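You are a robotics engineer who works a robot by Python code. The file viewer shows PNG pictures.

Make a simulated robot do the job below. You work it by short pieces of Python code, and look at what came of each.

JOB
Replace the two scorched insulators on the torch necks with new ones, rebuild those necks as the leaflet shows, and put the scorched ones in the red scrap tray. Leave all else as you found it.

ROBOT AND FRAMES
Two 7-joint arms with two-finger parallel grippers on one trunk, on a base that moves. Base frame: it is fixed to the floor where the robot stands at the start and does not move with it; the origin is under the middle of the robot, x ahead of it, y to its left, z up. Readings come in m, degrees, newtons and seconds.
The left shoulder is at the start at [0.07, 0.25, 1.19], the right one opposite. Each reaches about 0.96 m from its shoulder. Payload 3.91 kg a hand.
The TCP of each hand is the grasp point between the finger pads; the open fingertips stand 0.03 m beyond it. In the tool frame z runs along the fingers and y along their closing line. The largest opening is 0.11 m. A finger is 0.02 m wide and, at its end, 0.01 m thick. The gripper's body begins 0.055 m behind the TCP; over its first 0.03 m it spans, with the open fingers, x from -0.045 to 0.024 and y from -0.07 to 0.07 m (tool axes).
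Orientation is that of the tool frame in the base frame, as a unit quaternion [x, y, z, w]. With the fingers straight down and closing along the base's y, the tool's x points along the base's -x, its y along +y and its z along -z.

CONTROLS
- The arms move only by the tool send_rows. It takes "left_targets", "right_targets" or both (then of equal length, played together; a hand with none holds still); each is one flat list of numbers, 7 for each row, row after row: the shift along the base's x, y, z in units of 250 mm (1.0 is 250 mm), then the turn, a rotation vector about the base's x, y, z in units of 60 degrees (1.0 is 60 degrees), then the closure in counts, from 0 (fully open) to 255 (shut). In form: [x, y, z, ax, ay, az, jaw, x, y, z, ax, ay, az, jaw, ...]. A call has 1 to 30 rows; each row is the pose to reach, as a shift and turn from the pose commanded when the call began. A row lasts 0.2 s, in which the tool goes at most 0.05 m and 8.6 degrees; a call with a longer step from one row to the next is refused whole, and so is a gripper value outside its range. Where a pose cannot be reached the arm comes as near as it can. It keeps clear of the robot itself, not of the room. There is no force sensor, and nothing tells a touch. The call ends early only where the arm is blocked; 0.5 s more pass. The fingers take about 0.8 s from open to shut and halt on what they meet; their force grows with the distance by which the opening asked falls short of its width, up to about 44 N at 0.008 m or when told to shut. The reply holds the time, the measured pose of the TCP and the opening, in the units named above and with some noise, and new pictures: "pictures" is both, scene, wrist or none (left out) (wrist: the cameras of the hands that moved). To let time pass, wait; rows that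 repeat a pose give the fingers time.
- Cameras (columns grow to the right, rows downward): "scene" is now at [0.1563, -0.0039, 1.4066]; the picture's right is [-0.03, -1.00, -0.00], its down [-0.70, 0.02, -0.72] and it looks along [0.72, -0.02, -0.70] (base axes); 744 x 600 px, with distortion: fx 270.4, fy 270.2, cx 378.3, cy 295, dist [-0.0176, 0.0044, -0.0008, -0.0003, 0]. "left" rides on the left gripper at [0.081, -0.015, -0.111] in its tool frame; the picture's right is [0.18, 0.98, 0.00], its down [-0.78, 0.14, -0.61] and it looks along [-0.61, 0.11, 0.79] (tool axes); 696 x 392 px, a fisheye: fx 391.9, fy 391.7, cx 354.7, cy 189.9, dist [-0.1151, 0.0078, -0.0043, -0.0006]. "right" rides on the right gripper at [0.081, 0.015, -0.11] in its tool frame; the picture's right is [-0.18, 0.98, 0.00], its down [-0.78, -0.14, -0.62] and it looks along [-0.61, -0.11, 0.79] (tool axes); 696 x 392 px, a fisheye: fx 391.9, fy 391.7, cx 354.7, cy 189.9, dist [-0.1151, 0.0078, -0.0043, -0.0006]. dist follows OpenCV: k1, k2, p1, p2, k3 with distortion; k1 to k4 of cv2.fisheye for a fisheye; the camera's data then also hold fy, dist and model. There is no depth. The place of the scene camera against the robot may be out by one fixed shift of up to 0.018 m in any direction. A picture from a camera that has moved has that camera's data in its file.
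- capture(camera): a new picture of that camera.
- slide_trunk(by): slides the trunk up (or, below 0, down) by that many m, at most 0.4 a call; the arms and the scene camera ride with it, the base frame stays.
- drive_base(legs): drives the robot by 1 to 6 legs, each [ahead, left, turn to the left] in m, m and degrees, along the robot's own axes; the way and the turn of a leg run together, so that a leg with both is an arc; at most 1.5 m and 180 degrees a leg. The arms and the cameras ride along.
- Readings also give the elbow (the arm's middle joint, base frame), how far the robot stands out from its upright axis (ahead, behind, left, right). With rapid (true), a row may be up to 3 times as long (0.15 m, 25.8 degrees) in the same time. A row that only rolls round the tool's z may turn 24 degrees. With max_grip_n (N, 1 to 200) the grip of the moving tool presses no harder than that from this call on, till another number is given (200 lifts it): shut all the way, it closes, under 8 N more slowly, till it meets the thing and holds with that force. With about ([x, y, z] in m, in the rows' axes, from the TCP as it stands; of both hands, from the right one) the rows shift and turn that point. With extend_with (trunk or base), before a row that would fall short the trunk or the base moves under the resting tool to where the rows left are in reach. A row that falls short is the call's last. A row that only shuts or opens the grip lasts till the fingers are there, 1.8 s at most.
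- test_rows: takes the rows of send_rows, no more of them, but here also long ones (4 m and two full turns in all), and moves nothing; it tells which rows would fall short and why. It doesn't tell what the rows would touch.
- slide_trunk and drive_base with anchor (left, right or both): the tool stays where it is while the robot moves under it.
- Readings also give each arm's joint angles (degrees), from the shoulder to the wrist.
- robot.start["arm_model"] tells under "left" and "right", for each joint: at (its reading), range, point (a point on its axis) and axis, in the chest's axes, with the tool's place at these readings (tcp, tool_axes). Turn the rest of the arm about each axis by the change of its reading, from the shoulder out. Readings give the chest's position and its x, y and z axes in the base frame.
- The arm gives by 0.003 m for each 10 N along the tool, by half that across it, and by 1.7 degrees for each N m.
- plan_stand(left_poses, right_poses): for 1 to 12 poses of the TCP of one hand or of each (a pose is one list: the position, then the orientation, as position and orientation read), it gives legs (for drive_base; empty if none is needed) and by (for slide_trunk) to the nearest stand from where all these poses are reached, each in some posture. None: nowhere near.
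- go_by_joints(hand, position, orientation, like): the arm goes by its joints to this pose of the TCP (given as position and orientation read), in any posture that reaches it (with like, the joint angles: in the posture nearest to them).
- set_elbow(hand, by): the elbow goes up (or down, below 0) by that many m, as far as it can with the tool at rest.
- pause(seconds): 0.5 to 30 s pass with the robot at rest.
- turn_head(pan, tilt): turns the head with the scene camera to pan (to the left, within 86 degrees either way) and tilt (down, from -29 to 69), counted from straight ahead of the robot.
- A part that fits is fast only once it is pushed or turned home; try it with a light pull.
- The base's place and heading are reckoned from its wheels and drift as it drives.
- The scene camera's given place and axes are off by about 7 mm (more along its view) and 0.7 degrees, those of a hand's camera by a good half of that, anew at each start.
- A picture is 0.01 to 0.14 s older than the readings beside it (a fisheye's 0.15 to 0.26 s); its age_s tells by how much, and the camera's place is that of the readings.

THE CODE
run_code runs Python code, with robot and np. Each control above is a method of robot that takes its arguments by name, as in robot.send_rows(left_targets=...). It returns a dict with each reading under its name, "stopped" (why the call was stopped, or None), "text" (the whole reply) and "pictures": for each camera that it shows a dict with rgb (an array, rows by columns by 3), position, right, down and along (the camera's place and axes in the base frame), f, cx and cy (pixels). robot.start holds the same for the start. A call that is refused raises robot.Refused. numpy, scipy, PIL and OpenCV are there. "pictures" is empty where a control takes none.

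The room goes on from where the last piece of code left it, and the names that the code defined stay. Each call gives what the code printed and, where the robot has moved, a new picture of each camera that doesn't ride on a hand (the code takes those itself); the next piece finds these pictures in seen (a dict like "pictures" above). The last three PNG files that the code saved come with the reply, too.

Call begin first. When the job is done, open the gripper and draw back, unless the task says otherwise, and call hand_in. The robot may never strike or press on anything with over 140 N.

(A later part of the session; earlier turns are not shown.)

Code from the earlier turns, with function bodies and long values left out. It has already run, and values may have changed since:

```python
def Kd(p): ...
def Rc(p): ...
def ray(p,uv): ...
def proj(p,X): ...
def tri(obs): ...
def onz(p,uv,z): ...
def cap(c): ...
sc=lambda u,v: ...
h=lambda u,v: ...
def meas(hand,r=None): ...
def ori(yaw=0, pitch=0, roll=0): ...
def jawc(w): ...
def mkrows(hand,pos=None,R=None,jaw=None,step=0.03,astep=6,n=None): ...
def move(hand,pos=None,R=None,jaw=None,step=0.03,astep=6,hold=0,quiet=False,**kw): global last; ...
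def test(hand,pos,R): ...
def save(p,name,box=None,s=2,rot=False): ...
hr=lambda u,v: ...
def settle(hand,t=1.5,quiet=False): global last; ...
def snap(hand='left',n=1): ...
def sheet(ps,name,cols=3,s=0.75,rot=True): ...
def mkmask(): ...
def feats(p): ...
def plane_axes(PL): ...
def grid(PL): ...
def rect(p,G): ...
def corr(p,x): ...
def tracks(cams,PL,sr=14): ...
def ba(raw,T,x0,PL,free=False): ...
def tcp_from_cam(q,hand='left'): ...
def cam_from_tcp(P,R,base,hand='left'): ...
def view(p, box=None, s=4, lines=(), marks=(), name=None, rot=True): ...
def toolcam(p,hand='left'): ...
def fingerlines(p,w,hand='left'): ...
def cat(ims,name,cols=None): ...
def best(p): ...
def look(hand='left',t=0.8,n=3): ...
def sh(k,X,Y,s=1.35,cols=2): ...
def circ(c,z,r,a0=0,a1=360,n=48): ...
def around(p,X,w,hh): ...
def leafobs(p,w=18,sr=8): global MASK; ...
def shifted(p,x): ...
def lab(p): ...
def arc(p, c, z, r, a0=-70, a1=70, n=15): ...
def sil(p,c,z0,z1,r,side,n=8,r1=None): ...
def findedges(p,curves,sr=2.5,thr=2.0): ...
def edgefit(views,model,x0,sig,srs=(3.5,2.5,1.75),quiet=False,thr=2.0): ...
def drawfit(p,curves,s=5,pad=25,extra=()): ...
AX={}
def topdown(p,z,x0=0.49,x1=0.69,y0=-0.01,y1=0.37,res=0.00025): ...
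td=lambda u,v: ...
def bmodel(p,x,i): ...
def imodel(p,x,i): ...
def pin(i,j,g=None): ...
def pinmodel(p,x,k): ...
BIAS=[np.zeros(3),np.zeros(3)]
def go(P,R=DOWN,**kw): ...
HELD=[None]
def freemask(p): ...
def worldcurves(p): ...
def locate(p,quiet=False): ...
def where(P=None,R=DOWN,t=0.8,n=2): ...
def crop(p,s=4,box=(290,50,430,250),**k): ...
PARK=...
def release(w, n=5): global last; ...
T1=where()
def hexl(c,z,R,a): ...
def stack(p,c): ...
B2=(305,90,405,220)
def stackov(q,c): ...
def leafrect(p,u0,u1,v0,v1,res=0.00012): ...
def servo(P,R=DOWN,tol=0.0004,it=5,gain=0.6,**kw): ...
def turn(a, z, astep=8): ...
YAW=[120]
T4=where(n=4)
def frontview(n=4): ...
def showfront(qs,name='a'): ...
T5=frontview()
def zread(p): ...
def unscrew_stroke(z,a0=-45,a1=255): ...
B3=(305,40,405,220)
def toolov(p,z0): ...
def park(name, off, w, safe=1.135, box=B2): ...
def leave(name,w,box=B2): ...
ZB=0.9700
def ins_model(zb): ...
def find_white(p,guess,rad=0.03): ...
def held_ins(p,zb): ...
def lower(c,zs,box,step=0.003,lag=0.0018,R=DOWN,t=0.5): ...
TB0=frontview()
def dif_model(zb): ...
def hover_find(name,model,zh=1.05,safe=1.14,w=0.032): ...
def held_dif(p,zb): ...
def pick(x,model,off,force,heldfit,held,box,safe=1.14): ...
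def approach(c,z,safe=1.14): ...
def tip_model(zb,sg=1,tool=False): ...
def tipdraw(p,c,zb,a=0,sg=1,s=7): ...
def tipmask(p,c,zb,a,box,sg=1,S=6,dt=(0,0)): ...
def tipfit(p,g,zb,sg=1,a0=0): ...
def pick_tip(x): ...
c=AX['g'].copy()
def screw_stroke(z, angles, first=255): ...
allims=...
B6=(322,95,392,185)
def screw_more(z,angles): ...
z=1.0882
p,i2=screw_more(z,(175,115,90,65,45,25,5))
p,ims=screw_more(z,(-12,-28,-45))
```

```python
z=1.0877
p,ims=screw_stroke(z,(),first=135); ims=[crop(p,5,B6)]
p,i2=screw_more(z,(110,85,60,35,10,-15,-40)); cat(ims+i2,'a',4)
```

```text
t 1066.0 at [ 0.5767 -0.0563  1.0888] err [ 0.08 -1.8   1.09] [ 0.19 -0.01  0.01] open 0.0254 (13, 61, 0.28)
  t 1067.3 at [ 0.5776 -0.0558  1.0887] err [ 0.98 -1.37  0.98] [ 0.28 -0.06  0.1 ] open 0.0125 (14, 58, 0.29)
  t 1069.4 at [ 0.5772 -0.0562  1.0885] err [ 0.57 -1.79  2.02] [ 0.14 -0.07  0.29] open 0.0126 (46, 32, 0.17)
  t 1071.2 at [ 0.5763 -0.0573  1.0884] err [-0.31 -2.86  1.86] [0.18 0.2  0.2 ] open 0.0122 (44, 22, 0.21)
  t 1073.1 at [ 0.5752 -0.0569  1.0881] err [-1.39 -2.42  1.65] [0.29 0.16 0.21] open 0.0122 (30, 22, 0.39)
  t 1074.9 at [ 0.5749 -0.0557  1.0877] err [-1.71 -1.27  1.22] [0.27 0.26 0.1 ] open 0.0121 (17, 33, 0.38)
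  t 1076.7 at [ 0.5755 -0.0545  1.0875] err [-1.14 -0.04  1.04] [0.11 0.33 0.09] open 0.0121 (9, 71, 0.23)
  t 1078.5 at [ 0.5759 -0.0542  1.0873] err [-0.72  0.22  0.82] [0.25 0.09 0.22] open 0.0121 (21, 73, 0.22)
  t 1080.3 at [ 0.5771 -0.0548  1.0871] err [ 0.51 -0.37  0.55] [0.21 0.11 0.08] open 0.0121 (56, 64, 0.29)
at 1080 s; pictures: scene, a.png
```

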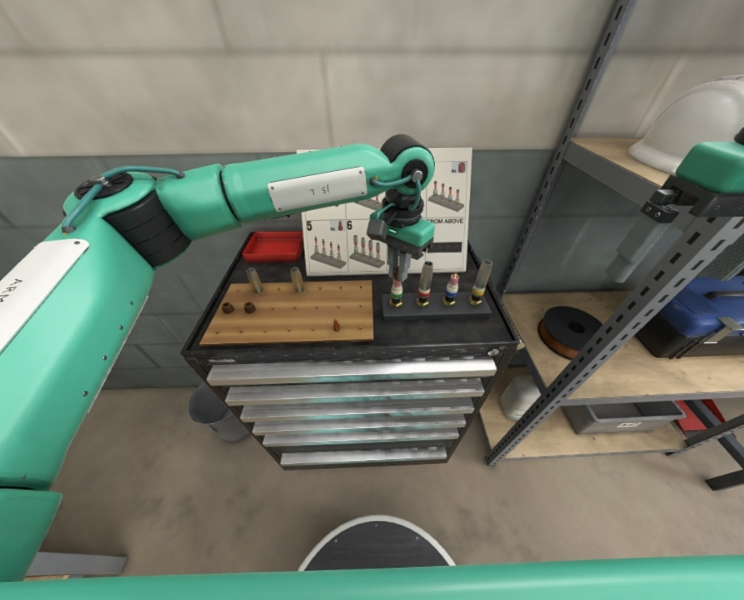

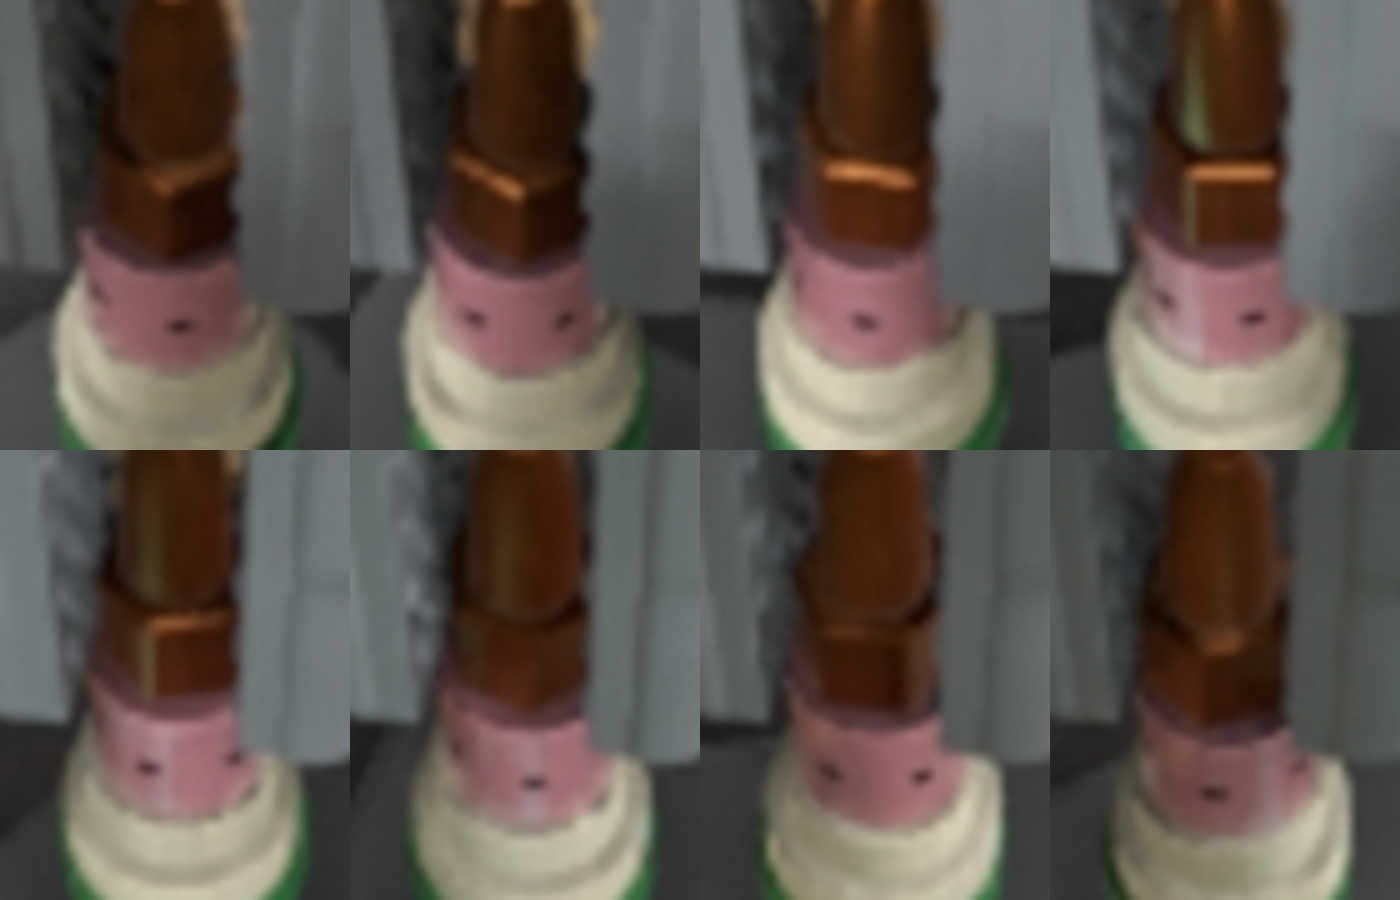

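```python
go([*c,1.0875],ori(YAW[0]),step=0.002); settle('left',0.5,True); release(0.026,3); turn(0,1.0875)
T6=frontview(); showfront([T1,T6])
for q in (T1,T4,T5,T6):
    u,v=proj(q,[*c,1.086]); 
    print(tipfit(q,c,1.056))
```

```text
tip [575.5  -54.24] angle 6.5 corr 0.93
(array([ 0.57550365, -0.05424116]), np.float64(6.5197095077390586))
  tip [576.58 -54.03] angle 25.6 corr 0.927
(array([ 0.57657518, -0.05402991]), np.float64(25.579761660810373))
  tip [576.99 -54.14] angle 12.3 corr 0.922
(array([ 0.57698718, -0.0541416 ]), np.float64(12.270903161848937))
  tip [575.46 -54.36] angle 12.3 corr 0.925
(array([ 0.57545734, -0.05436235]), np.float64(12.266424667612757))
at 1088 s; pictures: scene, a.png
```

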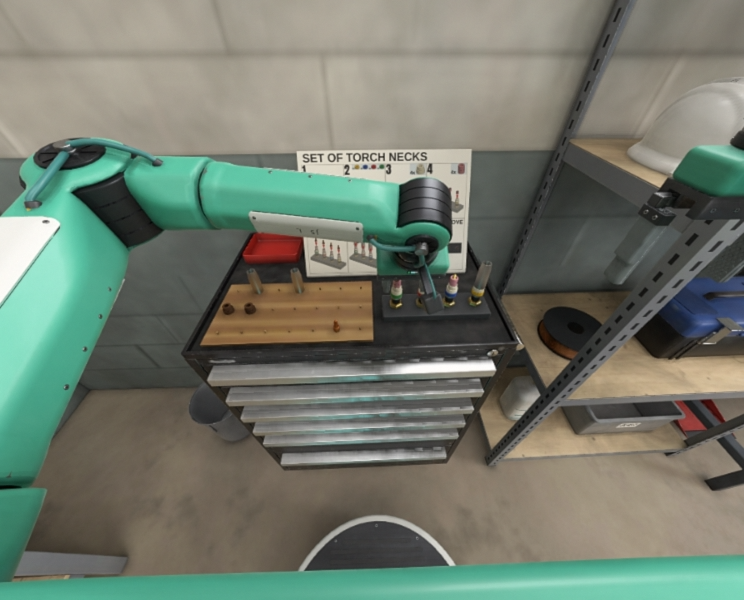

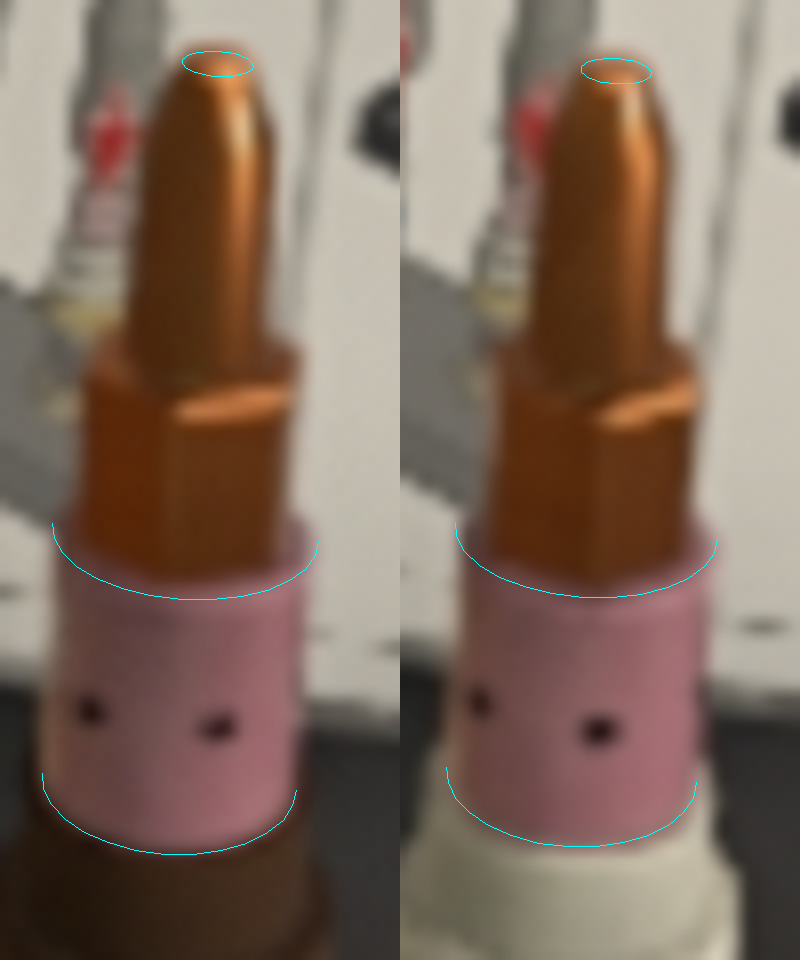

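```python
go([c[0]-0.0416,c[1]-0.0105,1.14],ori(0,20)); g=PARK['b_tip']
go([*g,1.14],jaw=jawc(0.028)); go([*g,1.045],step=0.02); q=where([*g,1.045],n=3); x,a=tipfit(q,g,ZB,a0=-15); im=tipdraw(q,x,ZB,a)
assert np.linalg.norm(x-g)<0.002
BIAS[0]-=0.7*(q['tcp']-[*g,1.045])
xo,zb,ims=pick_tip(x)
c=AX['b'].copy()
go([*c,1.14]); p=where([*c,1.14],n=3); BIAS[0]-=0.7*(p['tcp']-[*c,1.14])
xo,a=tipfit(toolcam(p),np.zeros(2),zb,-1); cat([im,ims[0],tipdraw(toolcam(p),xo,zb,a,-1),crop(p,4,B3)],'a')
```

```text
t 1092.6 at [0.5148 0.0713 1.0456] err [-0.41 -3.02  0.64] [ 0.06 -0.07  0.11] open 0.0286 (2, 56, 0.18)
  tip [515.31  73.94] angle 54.0 corr 0.993
  t 1095.2 at [0.516  0.0746 1.0127] err [0.74 0.69 0.72] [ 0.01 -0.05  0.1 ] open 0.0286 (3, 44, 0.18)
  t 1096.4 at [0.515  0.0738 1.0121] err [-0.28 -0.1   0.05] [-0.01 -0.01  0.12] open 0.0286 (1, 43, 0.17)
  t 1098.7 at [0.514  0.0737 1.0016] err [-1.31 -0.24 -0.09] [-0.03 -0.01  0.13] open 0.0286 (1, 37, 0.16)
  t 1099.9 at [0.5154 0.0737 1.0018] err [ 0.07 -0.24  0.1 ] [-0.01 -0.03  0.09] open 0.0286 (1, 37, 0.15)
  t 1101.5 at [0.5156 0.0737 1.0019] err [ 0.31 -0.23  0.25] [0.05 0.02 0.08] open 0.0116 (1, 37, 0.17)
  t 1105.3 at [0.5157 0.0727 1.1388] err [ 0.35 -1.2  -1.2 ] [0.14 0.02 0.09] open 0.0116 (21, 81, 0.17)
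  tip [0.41 0.11] angle -7.8 corr 0.887
zb 0.031945160983102294
  t 1108.4 at [ 0.5797 -0.1725  1.1388] err [ 1.43  1.26 -1.18] [0.14 0.12 0.09] open 0.0116 (40, 71, 0.19)
  tip [0.45 0.17] angle -7.9 corr 0.96
at 1108 s; pictures: scene
```

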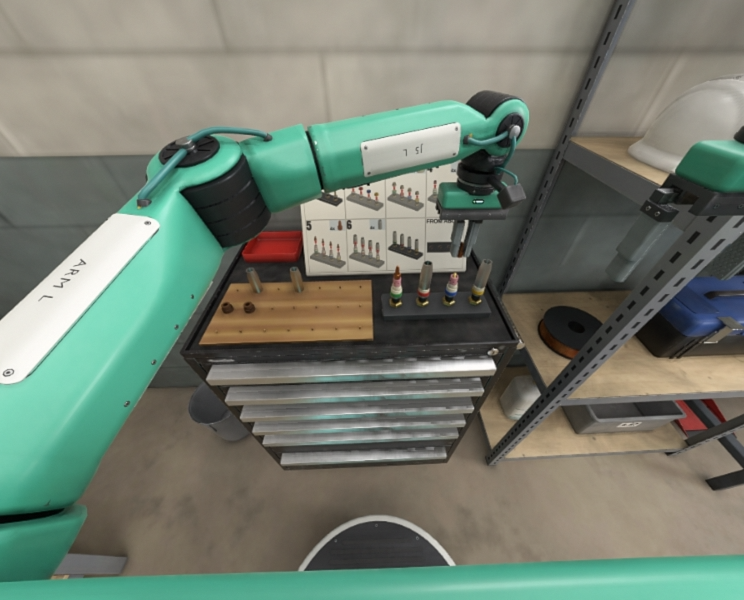

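```python
cat([im,tipdraw(toolcam(p),xo,zb,a,-1),crop(p,4,B3)],'chk')
```

```text
at 1108 s; pictures: chk.png
```

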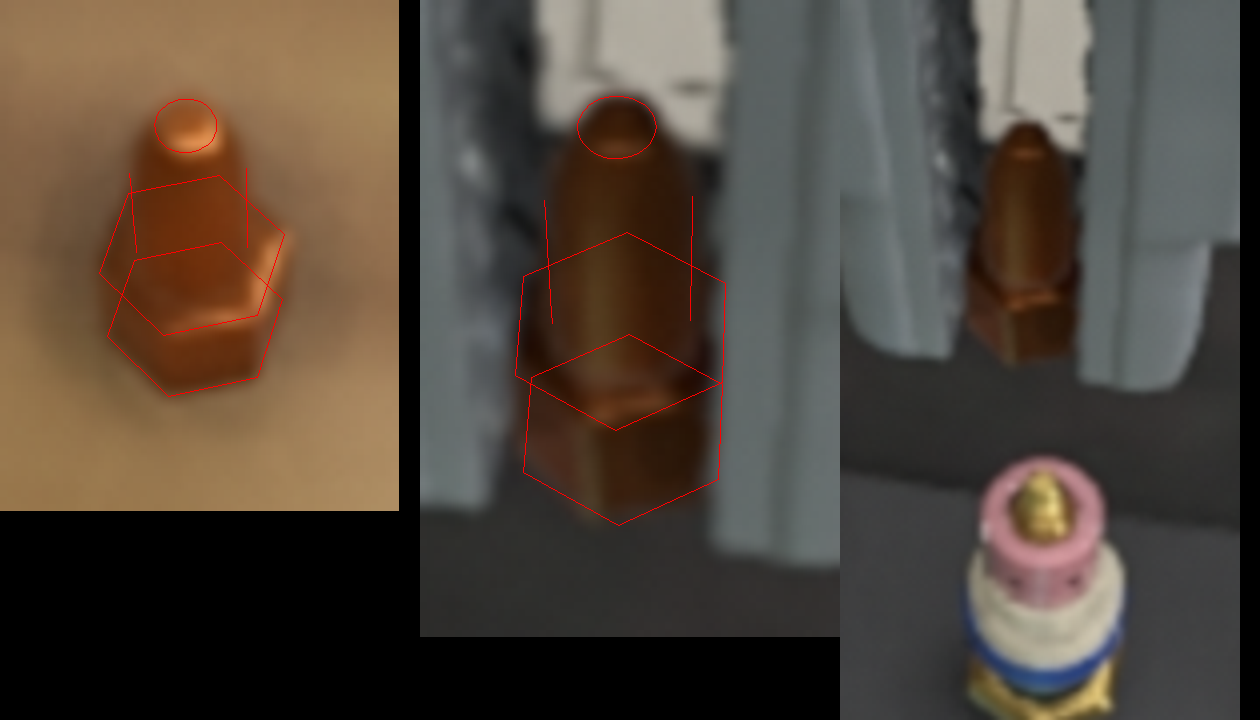

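```python
cc=AX['b']+[0.0004,0.0]
go([*cc,1.103],step=0.008); p0=servo([*cc,1.103],tol=0.00035,it=6)
p,ims=lower(cc,[1.099,1.096,1.094,1.092,1.0905,1.089],B3,step=0.002,lag=0.0016)
cat([crop(p0,3,B3)]+ims,'a',4)
```

```text
t 1110.8 at [ 0.5788 -0.1745  1.103 ] err [ 0.11 -0.72 -0.02] [0.16 0.1  0.09] open 0.0116 (25, 73, 0.21)
  t 1112.2 at [ 0.578  -0.1737  1.1028] err [-0.66  0.12 -0.17] [0.17 0.09 0.08] open 0.0116 (24, 73, 0.21)
  t 1113.3 at [ 0.5781 -0.1737  1.1028] err [-0.64  0.11 -0.19] [0.17 0.08 0.09] open 0.0116 (24, 71, 0.24)
  t 1114.4 at [ 0.578  -0.1737  1.1028] err [-0.71  0.12 -0.18] [0.17 0.08 0.08] open 0.0116 (24, 71, 0.19)
  t 1115.7 at [ 0.5793 -0.1738  1.1027] err [ 0.59 -0.05 -0.32] [0.15 0.08 0.08] open 0.0116 (24, 73, 0.2)
  t 1116.9 at [ 0.5785 -0.1739  1.1026] err [-0.16 -0.13 -0.39] [0.15 0.08 0.07] open 0.0116 (25, 69, 0.2)
  t 1118.1 at [ 0.5792 -0.1733  1.0988] err [ 0.47  0.47 -0.17] [0.2  0.12 0.11] open 0.0116 (22, 75, 0.24)
  t 1119.4 at [ 0.5794 -0.1737  1.0961] err [0.68 0.1  0.07] [0.16 0.06 0.08] open 0.0116 (21, 74, 0.25)
  t 1120.6 at [ 0.5792 -0.1741  1.0945] err [ 0.45 -0.29  0.46] [0.18 0.08 0.08] open 0.0116 (22, 76, 0.23)
  t 1122.1 at [ 0.5788 -0.1739  1.0922] err [ 0.11 -0.1   0.21] [-0.17  0.12  0.08] open 0.0116 (23, 74, 0.19)
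  t 1123.1 at [ 0.5787 -0.1736  1.0909] err [0.01 0.21 0.42] [-0.05  0.02  0.09] open 0.0116 (22, 73, 0.23)
  t 1124.0 at [ 0.5787 -0.1736  1.0909] err [0.02 0.24 1.94] [-0.08  0.05  0.07] open 0.0116 (22, 70, 0.16)
  resistance
at 1124 s; pictures: scene, a.png
```

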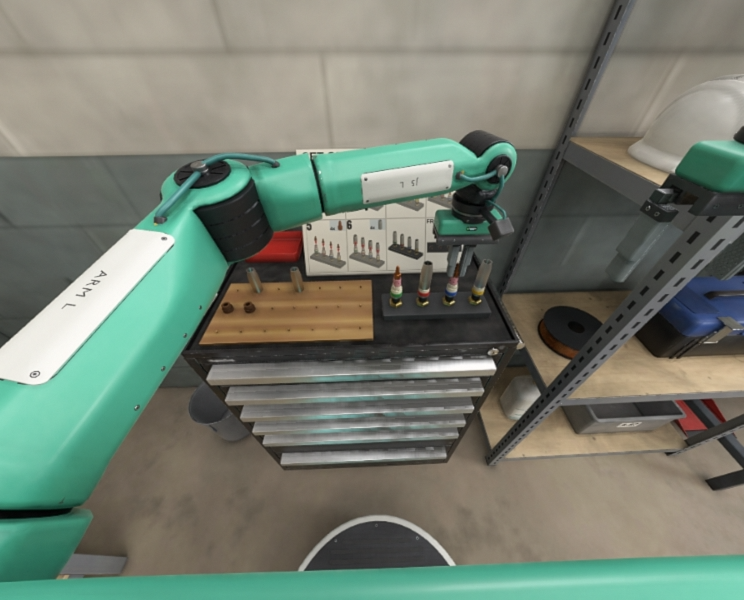

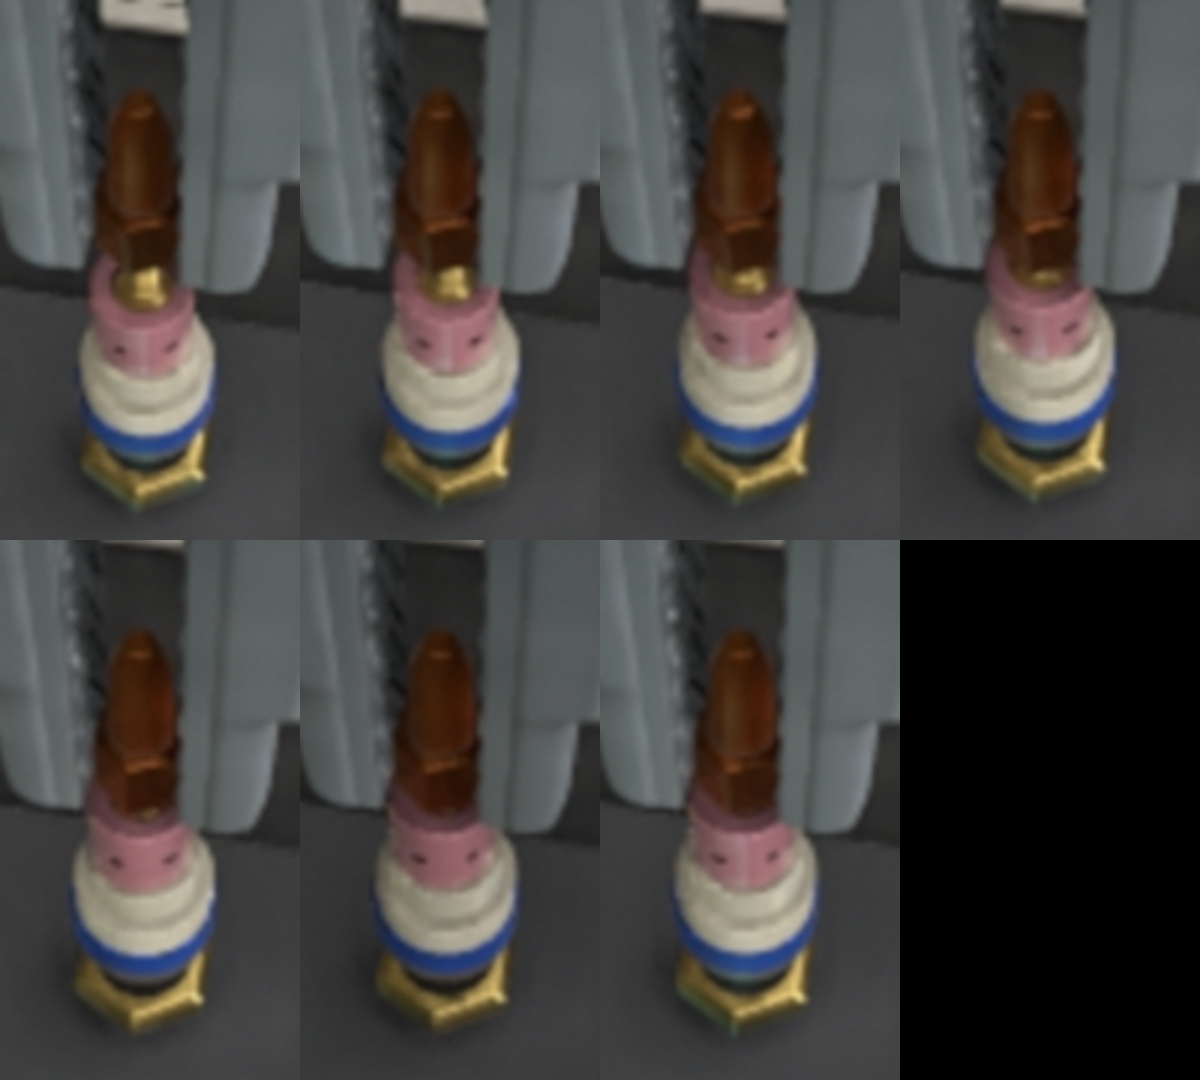

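```python
c=AX['b'].copy(); YAW[0]=0
turn(255,1.0905); p=where([*c,1.0905],ori(255),t=0.5); ims=[crop(p,3,B2)]
go([*c,1.089],ori(255),step=0.002)
for a in (155,55,-45):
    turn(a,1.0888); p=where([*c,1.0888],ori(a),t=0.5); ims.append(crop(p,3,B2))
go([*c,1.0935],ori(-45),step=0.002); p=where([*c,1.0935],ori(-45),t=0.5)
cat(ims,'a',4)
if p['tcp'][2]<1.0915:
    for z in (1.0900,1.0894,1.0888):
        p,i2=screw_stroke(z,(155,55,-45)); ims+=i2
    cat(ims,'a',4)
else: print('not caught')
```

```text
t 1132.3 at [ 0.5782 -0.1737  1.0904] err [-0.05  0.08 -0.11] [-0.3  -0.02  0.1 ] open 0.0124 (11, 8, 0.45)
  t 1136.4 at [ 0.5782 -0.174   1.0902] err [-0.11 -0.16  1.38] [0.19 0.15 0.11] open 0.0124 (0, 70, 0.23)
  t 1140.2 at [ 0.578  -0.1742  1.0903] err [-0.34 -0.45  1.53] [ 0.19 -0.   -0.  ] open 0.0124 (14, 20, 0.17)
  t 1144.1 at [ 0.5784 -0.1738  1.0895] err [ 0.11 -0.03  0.75] [ 0.08 -0.12  0.29] open 0.0124 (41, 41, 0.34)
  t 1145.3 at [ 0.5785 -0.1738  1.0897] err [ 0.16  0.03 -3.83] [ 0.11 -0.05  0.35] open 0.0124 (41, 42, 0.29)
  t 1157.6 at [ 0.5782 -0.1736  1.0898] err [-0.11  0.25 -0.25] [ 0.2   0.13 -0.19] open 0.0255 (11, 13, 0.29)
  t 1158.9 at [ 0.5785 -0.1734  1.0896] err [ 0.17  0.42 -0.4 ] [-0.22  0.18 -0.25] open 0.0128 (11, 8, 0.46)
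  t 1162.7 at [ 0.5784 -0.174   1.0895] err [ 0.08 -0.2   0.68] [ 0.09  0.09 -0.22] open 0.0128 (0, 72, 0.25)
  t 1166.5 at [ 0.5778 -0.1744  1.0897] err [-0.49 -0.6   0.91] [ 0.25 -0.08 -0.01] open 0.0127 (14, 19, 0.13)
  t 1170.2 at [ 0.5781 -0.1733  1.089 ] err [-0.23  0.54  0.18] [ 0.11  0.22 -0.08] open 0.0118 (40, 41, 0.25)
  t 1182.1 at [ 0.579  -0.1732  1.0895] err [0.65 0.57 0.09] [-0.1  -0.06 -0.15] open 0.0262 (11, 11, 0.31)
  t 1183.4 at [ 0.5783 -0.1734  1.0894] err [ 0.03  0.43 -0.03] [-0.03 -0.02 -0.15] open 0.0127 (11, 9, 0.33)
  t 1187.3 at [ 0.5786 -0.1741  1.0896] err [ 0.29 -0.31  1.36] [ 0.05  0.04 -0.29] open 0.0127 (0, 66, 0.21)
  t 1191.1 at [ 0.5778 -0.1744  1.0894] err [-0.46 -0.57  1.25] [-0.06  0.16 -0.07] open 0.0127 (13, 19, 0.13)
  t 1194.9 at [ 0.5782 -0.1734  1.0887] err [-0.08  0.35  0.49] [ 0.11  0.11 -0.1 ] open 0.0126 (40, 39, 0.22)
  t 1206.6 at [ 0.5777 -0.1732  1.0882] err [-0.55  0.59 -0.55] [-0.01 -0.01  0.07] open 0.0261 (11, 14, 0.25)
  t 1207.8 at [ 0.5782 -0.1738  1.0883] err [-0.14  0.05 -0.52] [ 0.02 -0.05  0.04] open 0.0131 (11, 8, 0.4)
  t 1211.6 at [ 0.5781 -0.174   1.0883] err [-0.21 -0.22  0.67] [ 0.19 -0.02  0.01] open 0.0131 (0, 68, 0.24)
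  t 1215.3 at [ 0.578  -0.1741  1.0884] err [-0.32 -0.3   0.78] [0.05 0.01 0.03] open 0.0131 (14, 20, 0.16)
  t 1219.0 at [ 0.5785 -0.1737  1.0878] err [0.19 0.09 0.18] [-0.08  0.1  -0.07] open 0.0131 (39, 41, 0.22)
at 1219 s; pictures: scene, a.png
```

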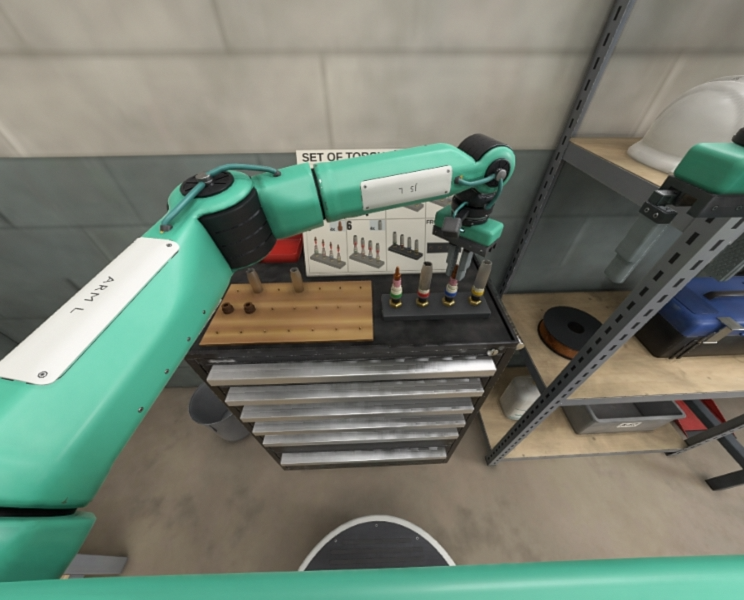

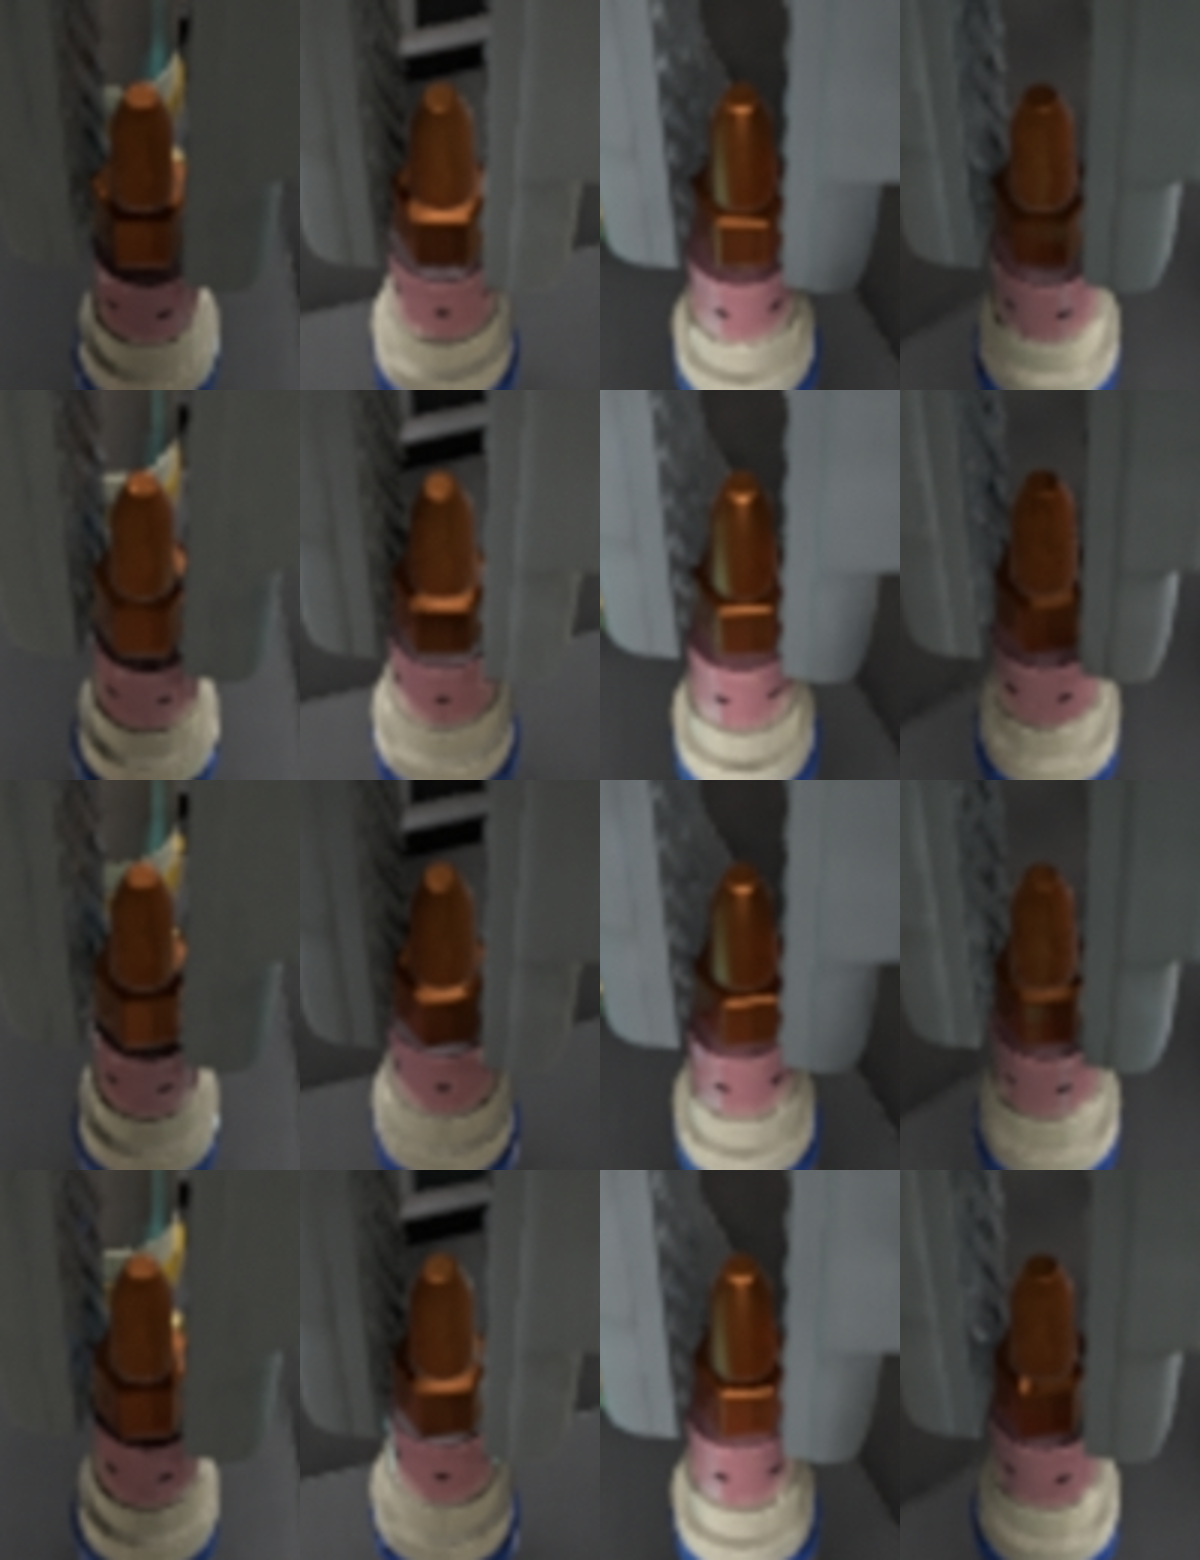

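```python
z=1.0882
p,ims=screw_stroke(z,()); ims=[crop(p,5,B6)]
p,i2=screw_more(z,(175,105,55,30,5,-20,-45)); cat(ims+i2,'a',4)
```

```text
t 1230.7 at [ 0.5784 -0.1743  1.0875] err [ 0.1  -0.46 -0.73] [-0.04 -0.02  0.15] open 0.0258 (10, 13, 0.45)
  t 1232.0 at [ 0.5784 -0.1735  1.0874] err [ 0.09  0.33 -0.75] [0.03 0.01 0.11] open 0.0122 (10, 7, 0.48)
  t 1236.1 at [ 0.5786 -0.1739  1.0875] err [ 0.35 -0.09  0.55] [ 0.08  0.1  -0.31] open 0.0122 (0, 62, 0.27)
  t 1239.7 at [ 0.5785 -0.1745  1.0877] err [ 0.2  -0.67  0.74] [0.13 0.03 0.13] open 0.0121 (57, 24, 0.25)
  t 1242.6 at [ 0.5779 -0.1743  1.0878] err [-0.35 -0.49  0.78] [0.04 0.03 0.01] open 0.0121 (13, 18, 0.15)
  t 1244.4 at [ 0.5779 -0.1737  1.0873] err [-0.39  0.08  0.26] [-0.02 -0.04  0.09] open 0.0121 (1, 60, 0.2)
  t 1246.2 at [ 0.5779 -0.1737  1.0873] err [-0.4   0.08  0.28] [ 0.05  0.02 -0.04] open 0.0121 (4, 75, 0.21)
  t 1248.0 at [ 0.5783 -0.1736  1.087 ] err [-0.02  0.22 -0.01] [-0.05  0.24  0.2 ] open 0.0121 (48, 63, 0.17)
  t 1249.8 at [ 0.5784 -0.1737  1.0869] err [ 0.08  0.09 -0.06] [0.12 0.05 0.2 ] open 0.0122 (40, 41, 0.24)
at 1250 s; pictures: scene, a.png
```

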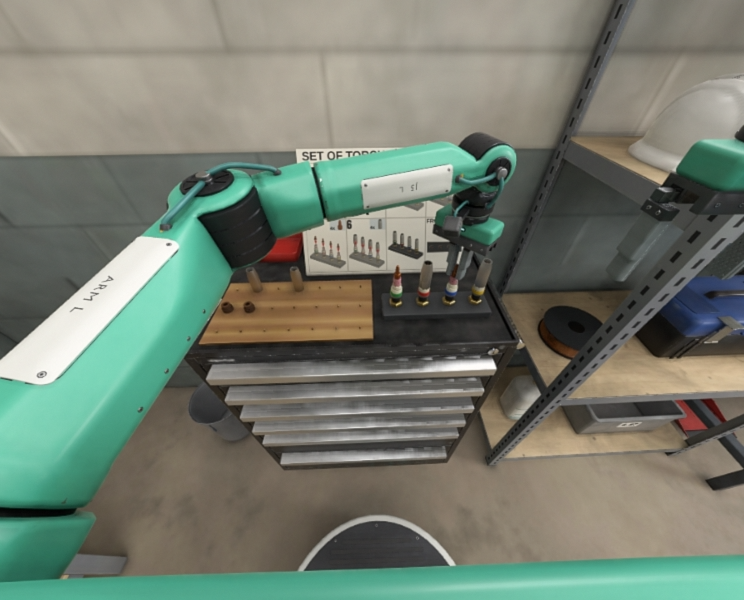

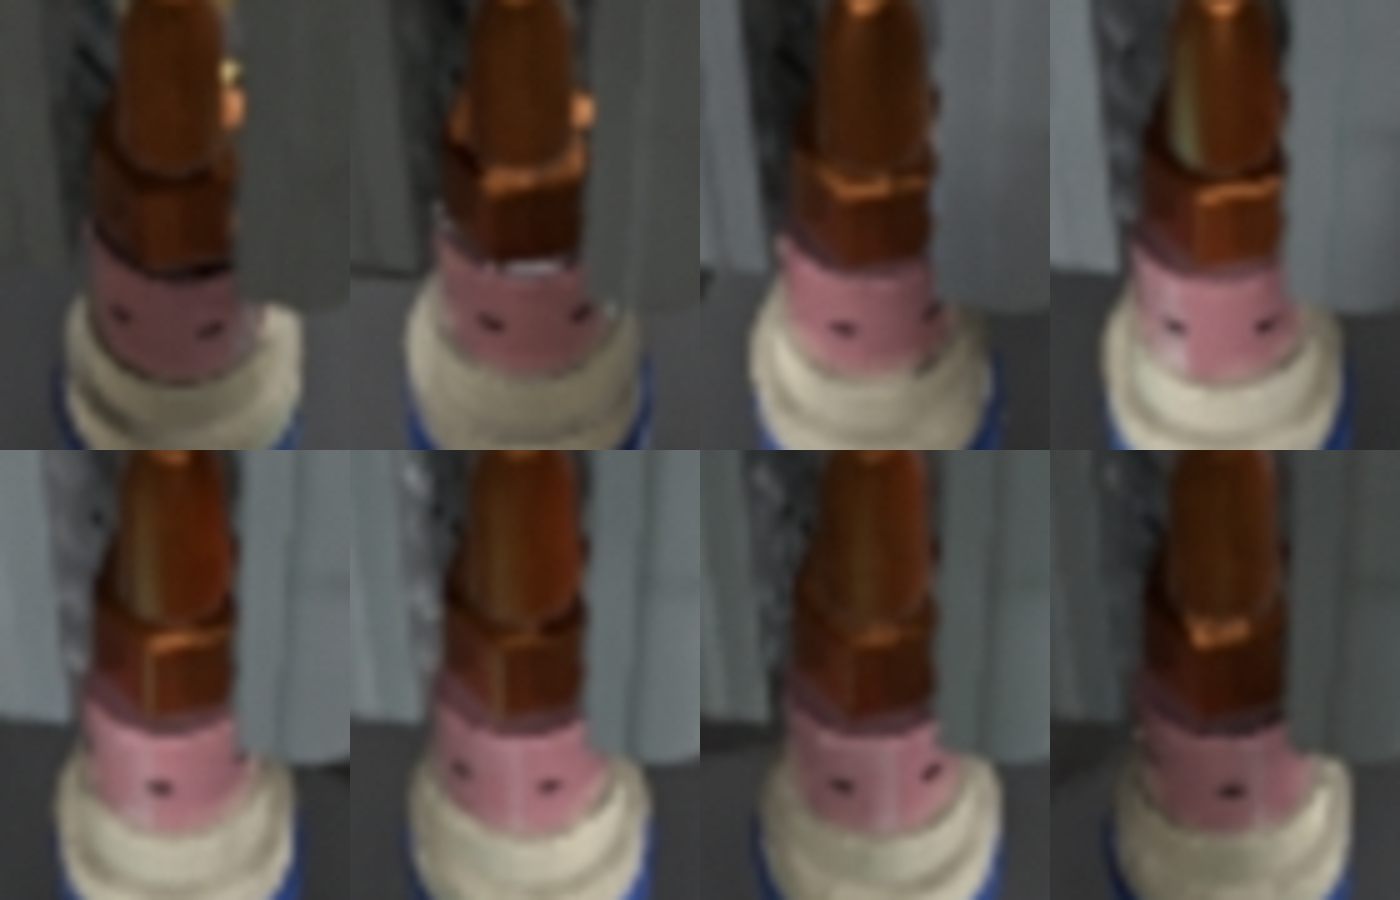

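```python
z=1.0877
go([*c,z],ori(YAW[0]),step=0.002); settle('left',0.5,True); release(0.026,3); turn(110,z); servo([*c,z],ori(110),it=3,tol=0.0006)
move('left',jaw=255,quiet=True,hold=1); HELD[0]=(0.007,0.032)
p=where([*c,z],ori(110),t=0.5); ims=[crop(p,5,B6)]
p,i2=screw_more(z,(90,70,50,30,10,-10,-30)); cat(ims+i2,'a',4)
```

```text
t 1257.8 at [ 0.5785 -0.174   1.0881] err [ 0.17 -0.22  0.36] [-0.24  0.05  0.1 ] open 0.0263 (68, 23, 0.16)
  t 1259.1 at [ 0.5784 -0.174   1.0881] err [ 0.07 -0.19  0.37] [-0.18  0.07  0.12] open 0.0125 (68, 25, 0.19)
  t 1260.8 at [ 0.5782 -0.1749  1.0878] err [-0.11 -1.12  1.27] [0.06 0.01 0.07] open 0.0121 (26, 11, 0.32)
  t 1262.4 at [ 0.5779 -0.1748  1.0877] err [-0.45 -1.03  1.23] [ 0.1  -0.02 -0.04] open 0.0122 (17, 13, 0.34)
  t 1264.0 at [ 0.5776 -0.1746  1.0879] err [-0.71 -0.77  1.38] [0.09 0.02 0.04] open 0.0122 (13, 24, 0.19)
  t 1265.6 at [ 0.5775 -0.1739  1.0874] err [-0.81 -0.08  0.87] [ 0.04 -0.25  0.13] open 0.0123 (1, 59, 0.23)
  t 1267.2 at [ 0.5782 -0.1737  1.0873] err [-0.06  0.11  0.84] [0.21 0.21 0.07] open 0.0125 (0, 77, 0.29)
  t 1268.8 at [ 0.5777 -0.1736  1.0871] err [-0.58  0.2   0.63] [ 0.11 -0.05 -0.2 ] open 0.0121 (44, 68, 0.22)
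  t 1270.4 at [ 0.5783 -0.1736  1.087 ] err [0.01 0.22 0.55] [0.03 0.15 0.05] open 0.0121 (47, 55, 0.24)
at 1270 s; pictures: scene, a.png
```

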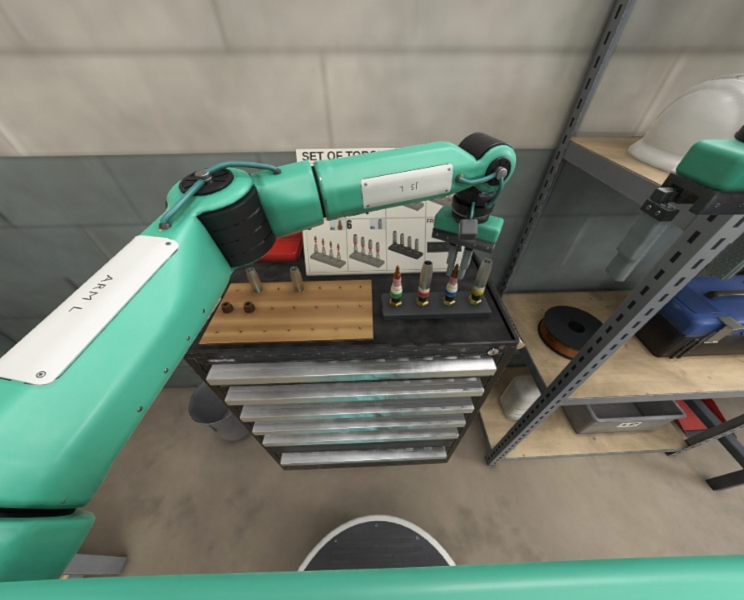

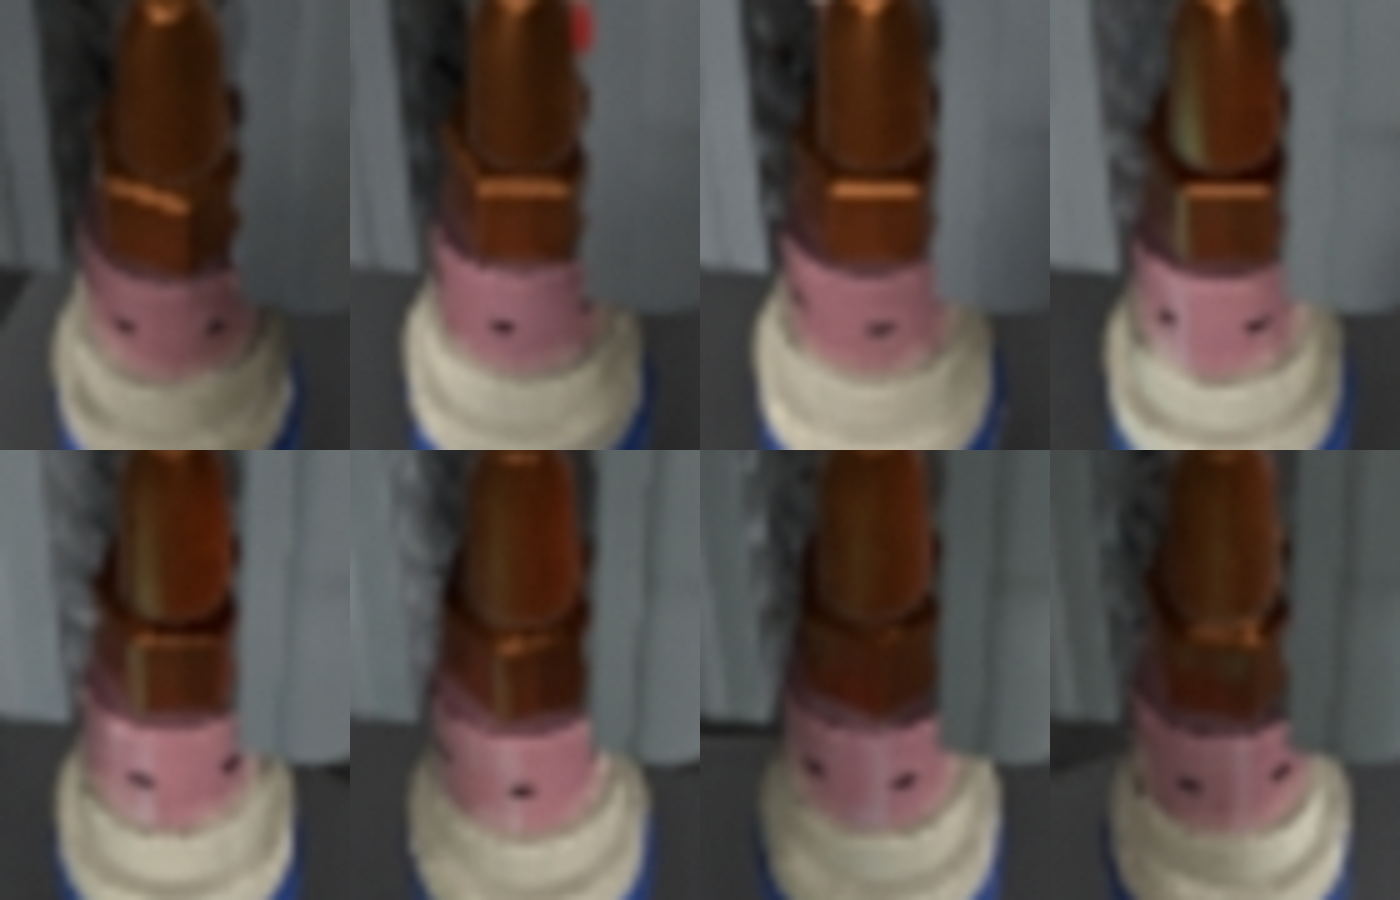

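```python
go([*c,1.0875],ori(YAW[0]),step=0.002); settle('left',0.5,True); release(0.026,3); turn(0,1.0875)
TB1=frontview(); showfront([TB0,TB1],'b')
for q in (TB0,TB1): tipfit(q,c,1.056)
go([c[0]-0.0416,c[1]-0.0105,1.15],ori(0,20))
def noz_model(zb):
    def m(p,x,i):
        c=x[:2]; return [arc(p,c,zb+0.062,0.00715,-180,180,25),arc(p,c,zb+0.062,0.009,100,260,13),arc(p,c,zb,0.0115,-60,60,9)]+[sil(p,c,zb+0.01,zb+0.04,0.0115,s) for s in (1,-1)]
    return m
g=PARK['g_noz']; go([*g,1.15],jaw=jawc(0.042)); go([*g,1.085],step=0.02); q=where([*g,1.085],n=3)
x=edgefit([q],noz_model(ZB),g,[.003,.003]); cat([drawfit(q,noz_model(ZB)(q,x,0),6,20)],'a')
```

```text
tip [ 577.52 -173.72] angle 7.3 corr 0.942
  tip [ 577.06 -173.78] angle 7.3 corr 0.937
  t 1283.8 at [0.6415 0.1742 1.0853] err [-1.64 -1.68  0.3 ] [-0.23  0.07 -0.02] open 0.0421 (43, 30, 0.17)
  fit [642.98, 175.42] n 47 med 0.18
at 1284 s; pictures: scene, b.png, a.png
```

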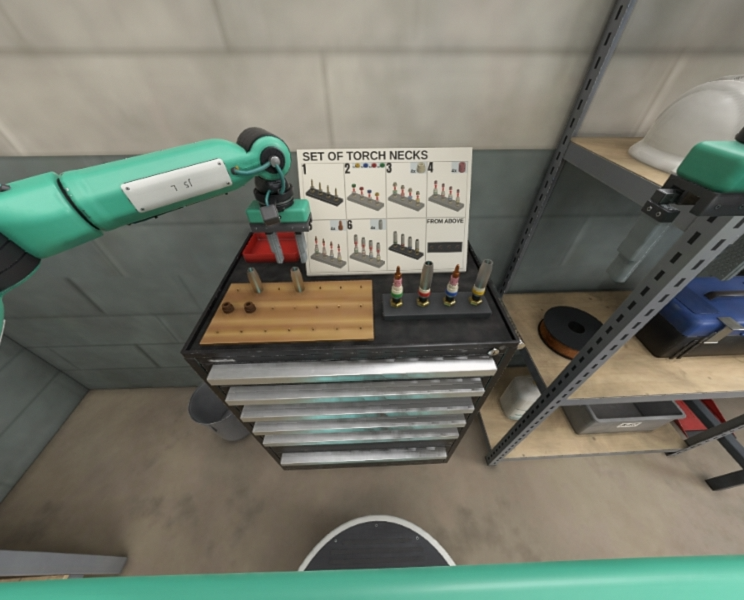

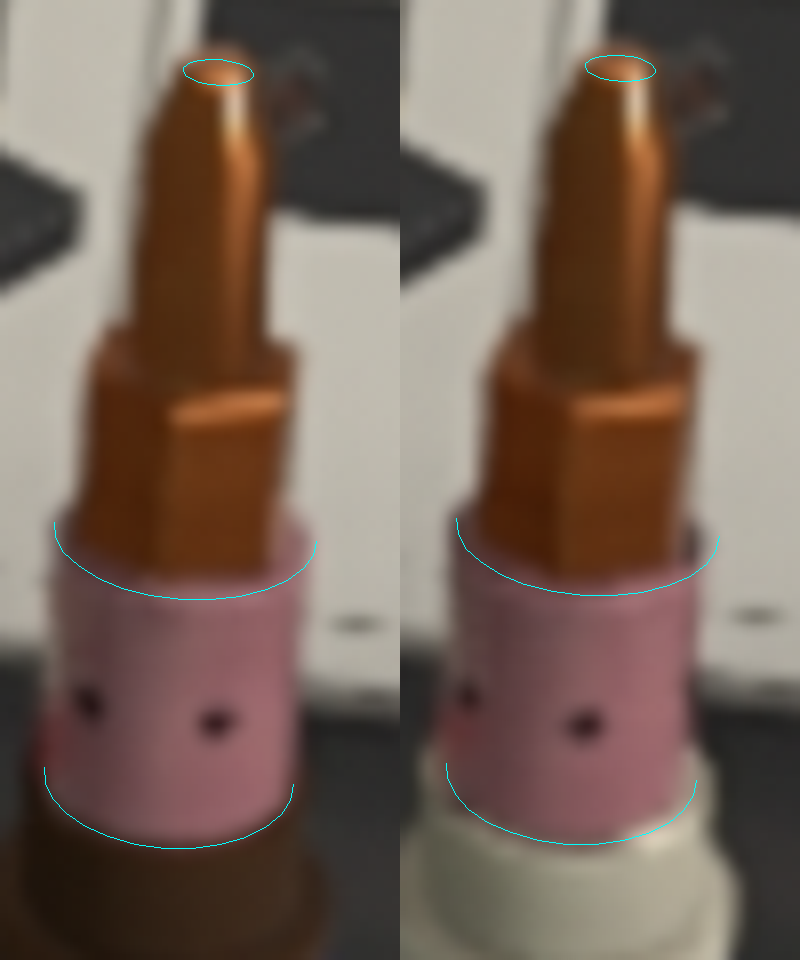

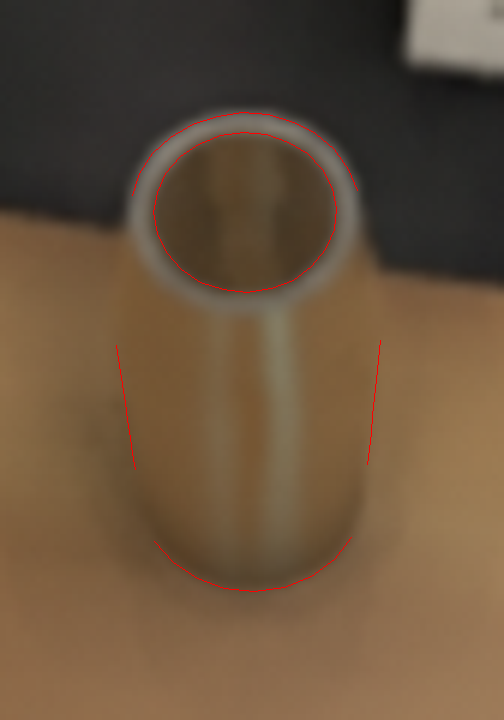

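```python
def held_noz(p,zb):
    def m(p,x,i):
        c=x[:2]; return [arc(p,c,zb-0.062,0.00715,-180,180,25),arc(p,c,zb-0.062,0.009,120,240,13),arc(p,c+x[2:4],zb,0.0115,-60,60,15)]
    q=toolcam(p); x=edgefit([q],m,[0,0,0,0],[.002,.002,.001,.0005]); return x,drawfit(q,m(q,x,0),4,15)
def pick_noz(x):
    P=np.array([*x,ZB+0.048])
    servo([*x,1.072],it=2,tol=0.0007,step=0.01); go([*x,1.03],step=0.01); go(P,step=0.005); p0=servo(P,it=4,tol=0.0005)
    x0=edgefit([p0],noz_model(ZB),x,[.003,.003])
    move('left',jaw=255,max_grip_n=200,quiet=True,hold=1); HELD[0]=(0.012,0.05)
    p1=where(P); zb=p1['tcp'][2]-ZB
    go(P+[0,0,0.012],step=0.004); go([*x,1.165],step=0.02); return zb,crop(p0,3)
zb,im0=pick_noz(x)
c=AX['g'].copy(); go([*c,1.165]); p=where([*c,1.165],n=3); BIAS[0]-=0.7*(p['tcp']-[*c,1.165])
xo,im=held_noz(p,zb); print(zb)
def insfl(p,x,i): return [arc(p,x[:2],1.0283,0.0116,-80,80),arc(p,x[:2],1.0203,0.0116,-70,70)]+[sil(p,x[:2],1.021,1.028,0.0116,s,3) for s in (1,-1)]
xi=edgefit([T6],insfl,AX['g'],[.002,.002]); xib=edgefit([TB1],insfl,AX['b'],[.002,.002])
cat([im0,im,crop(p,3,(290,10,430,250))],'a')
```

```text
t 1285.4 at [0.6419 0.174  1.0723] err [-1.11 -1.46  0.31] [-0.22  0.08 -0.01] open 0.0421 (35, 30, 0.11)
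  t 1286.6 at [0.6431 0.1742 1.0715] err [ 0.1  -1.18 -0.47] [-0.23  0.08 -0.02] open 0.0421 (35, 30, 0.14)
  t 1290.1 at [0.6439 0.1752 1.019 ] err [ 0.89 -0.25  1.03] [-0.22  0.06  0.01] open 0.0421 (20, 23, 0.15)
  t 1291.4 at [0.6432 0.1755 1.0182] err [0.17 0.06 0.16] [-0.21  0.05 -0.  ] open 0.0421 (21, 25, 0.15)
  fit [642.92, 175.22] n 48 med 0.17
  t 1293.2 at [0.6434 0.1751 1.0183] err [ 0.43 -0.33  0.33] [-0.13  0.19 -0.02] open 0.0225 (20, 25, 0.1)
  t 1298.9 at [ 0.5759 -0.0536  1.1641] err [-0.66  0.84 -0.92] [-0.16  0.19  0.  ] open 0.0225 (17, 73, 0.28)
  fit [0.53, -0.11, -0.47, 0.1] n 34 med 0.09
0.04833205134960061
  fit [576.27, -54.51] n 27 med 0.14
  fit [578.08, -173.6] n 26 med 0.15
at 1299 s; pictures: scene, a.png
```

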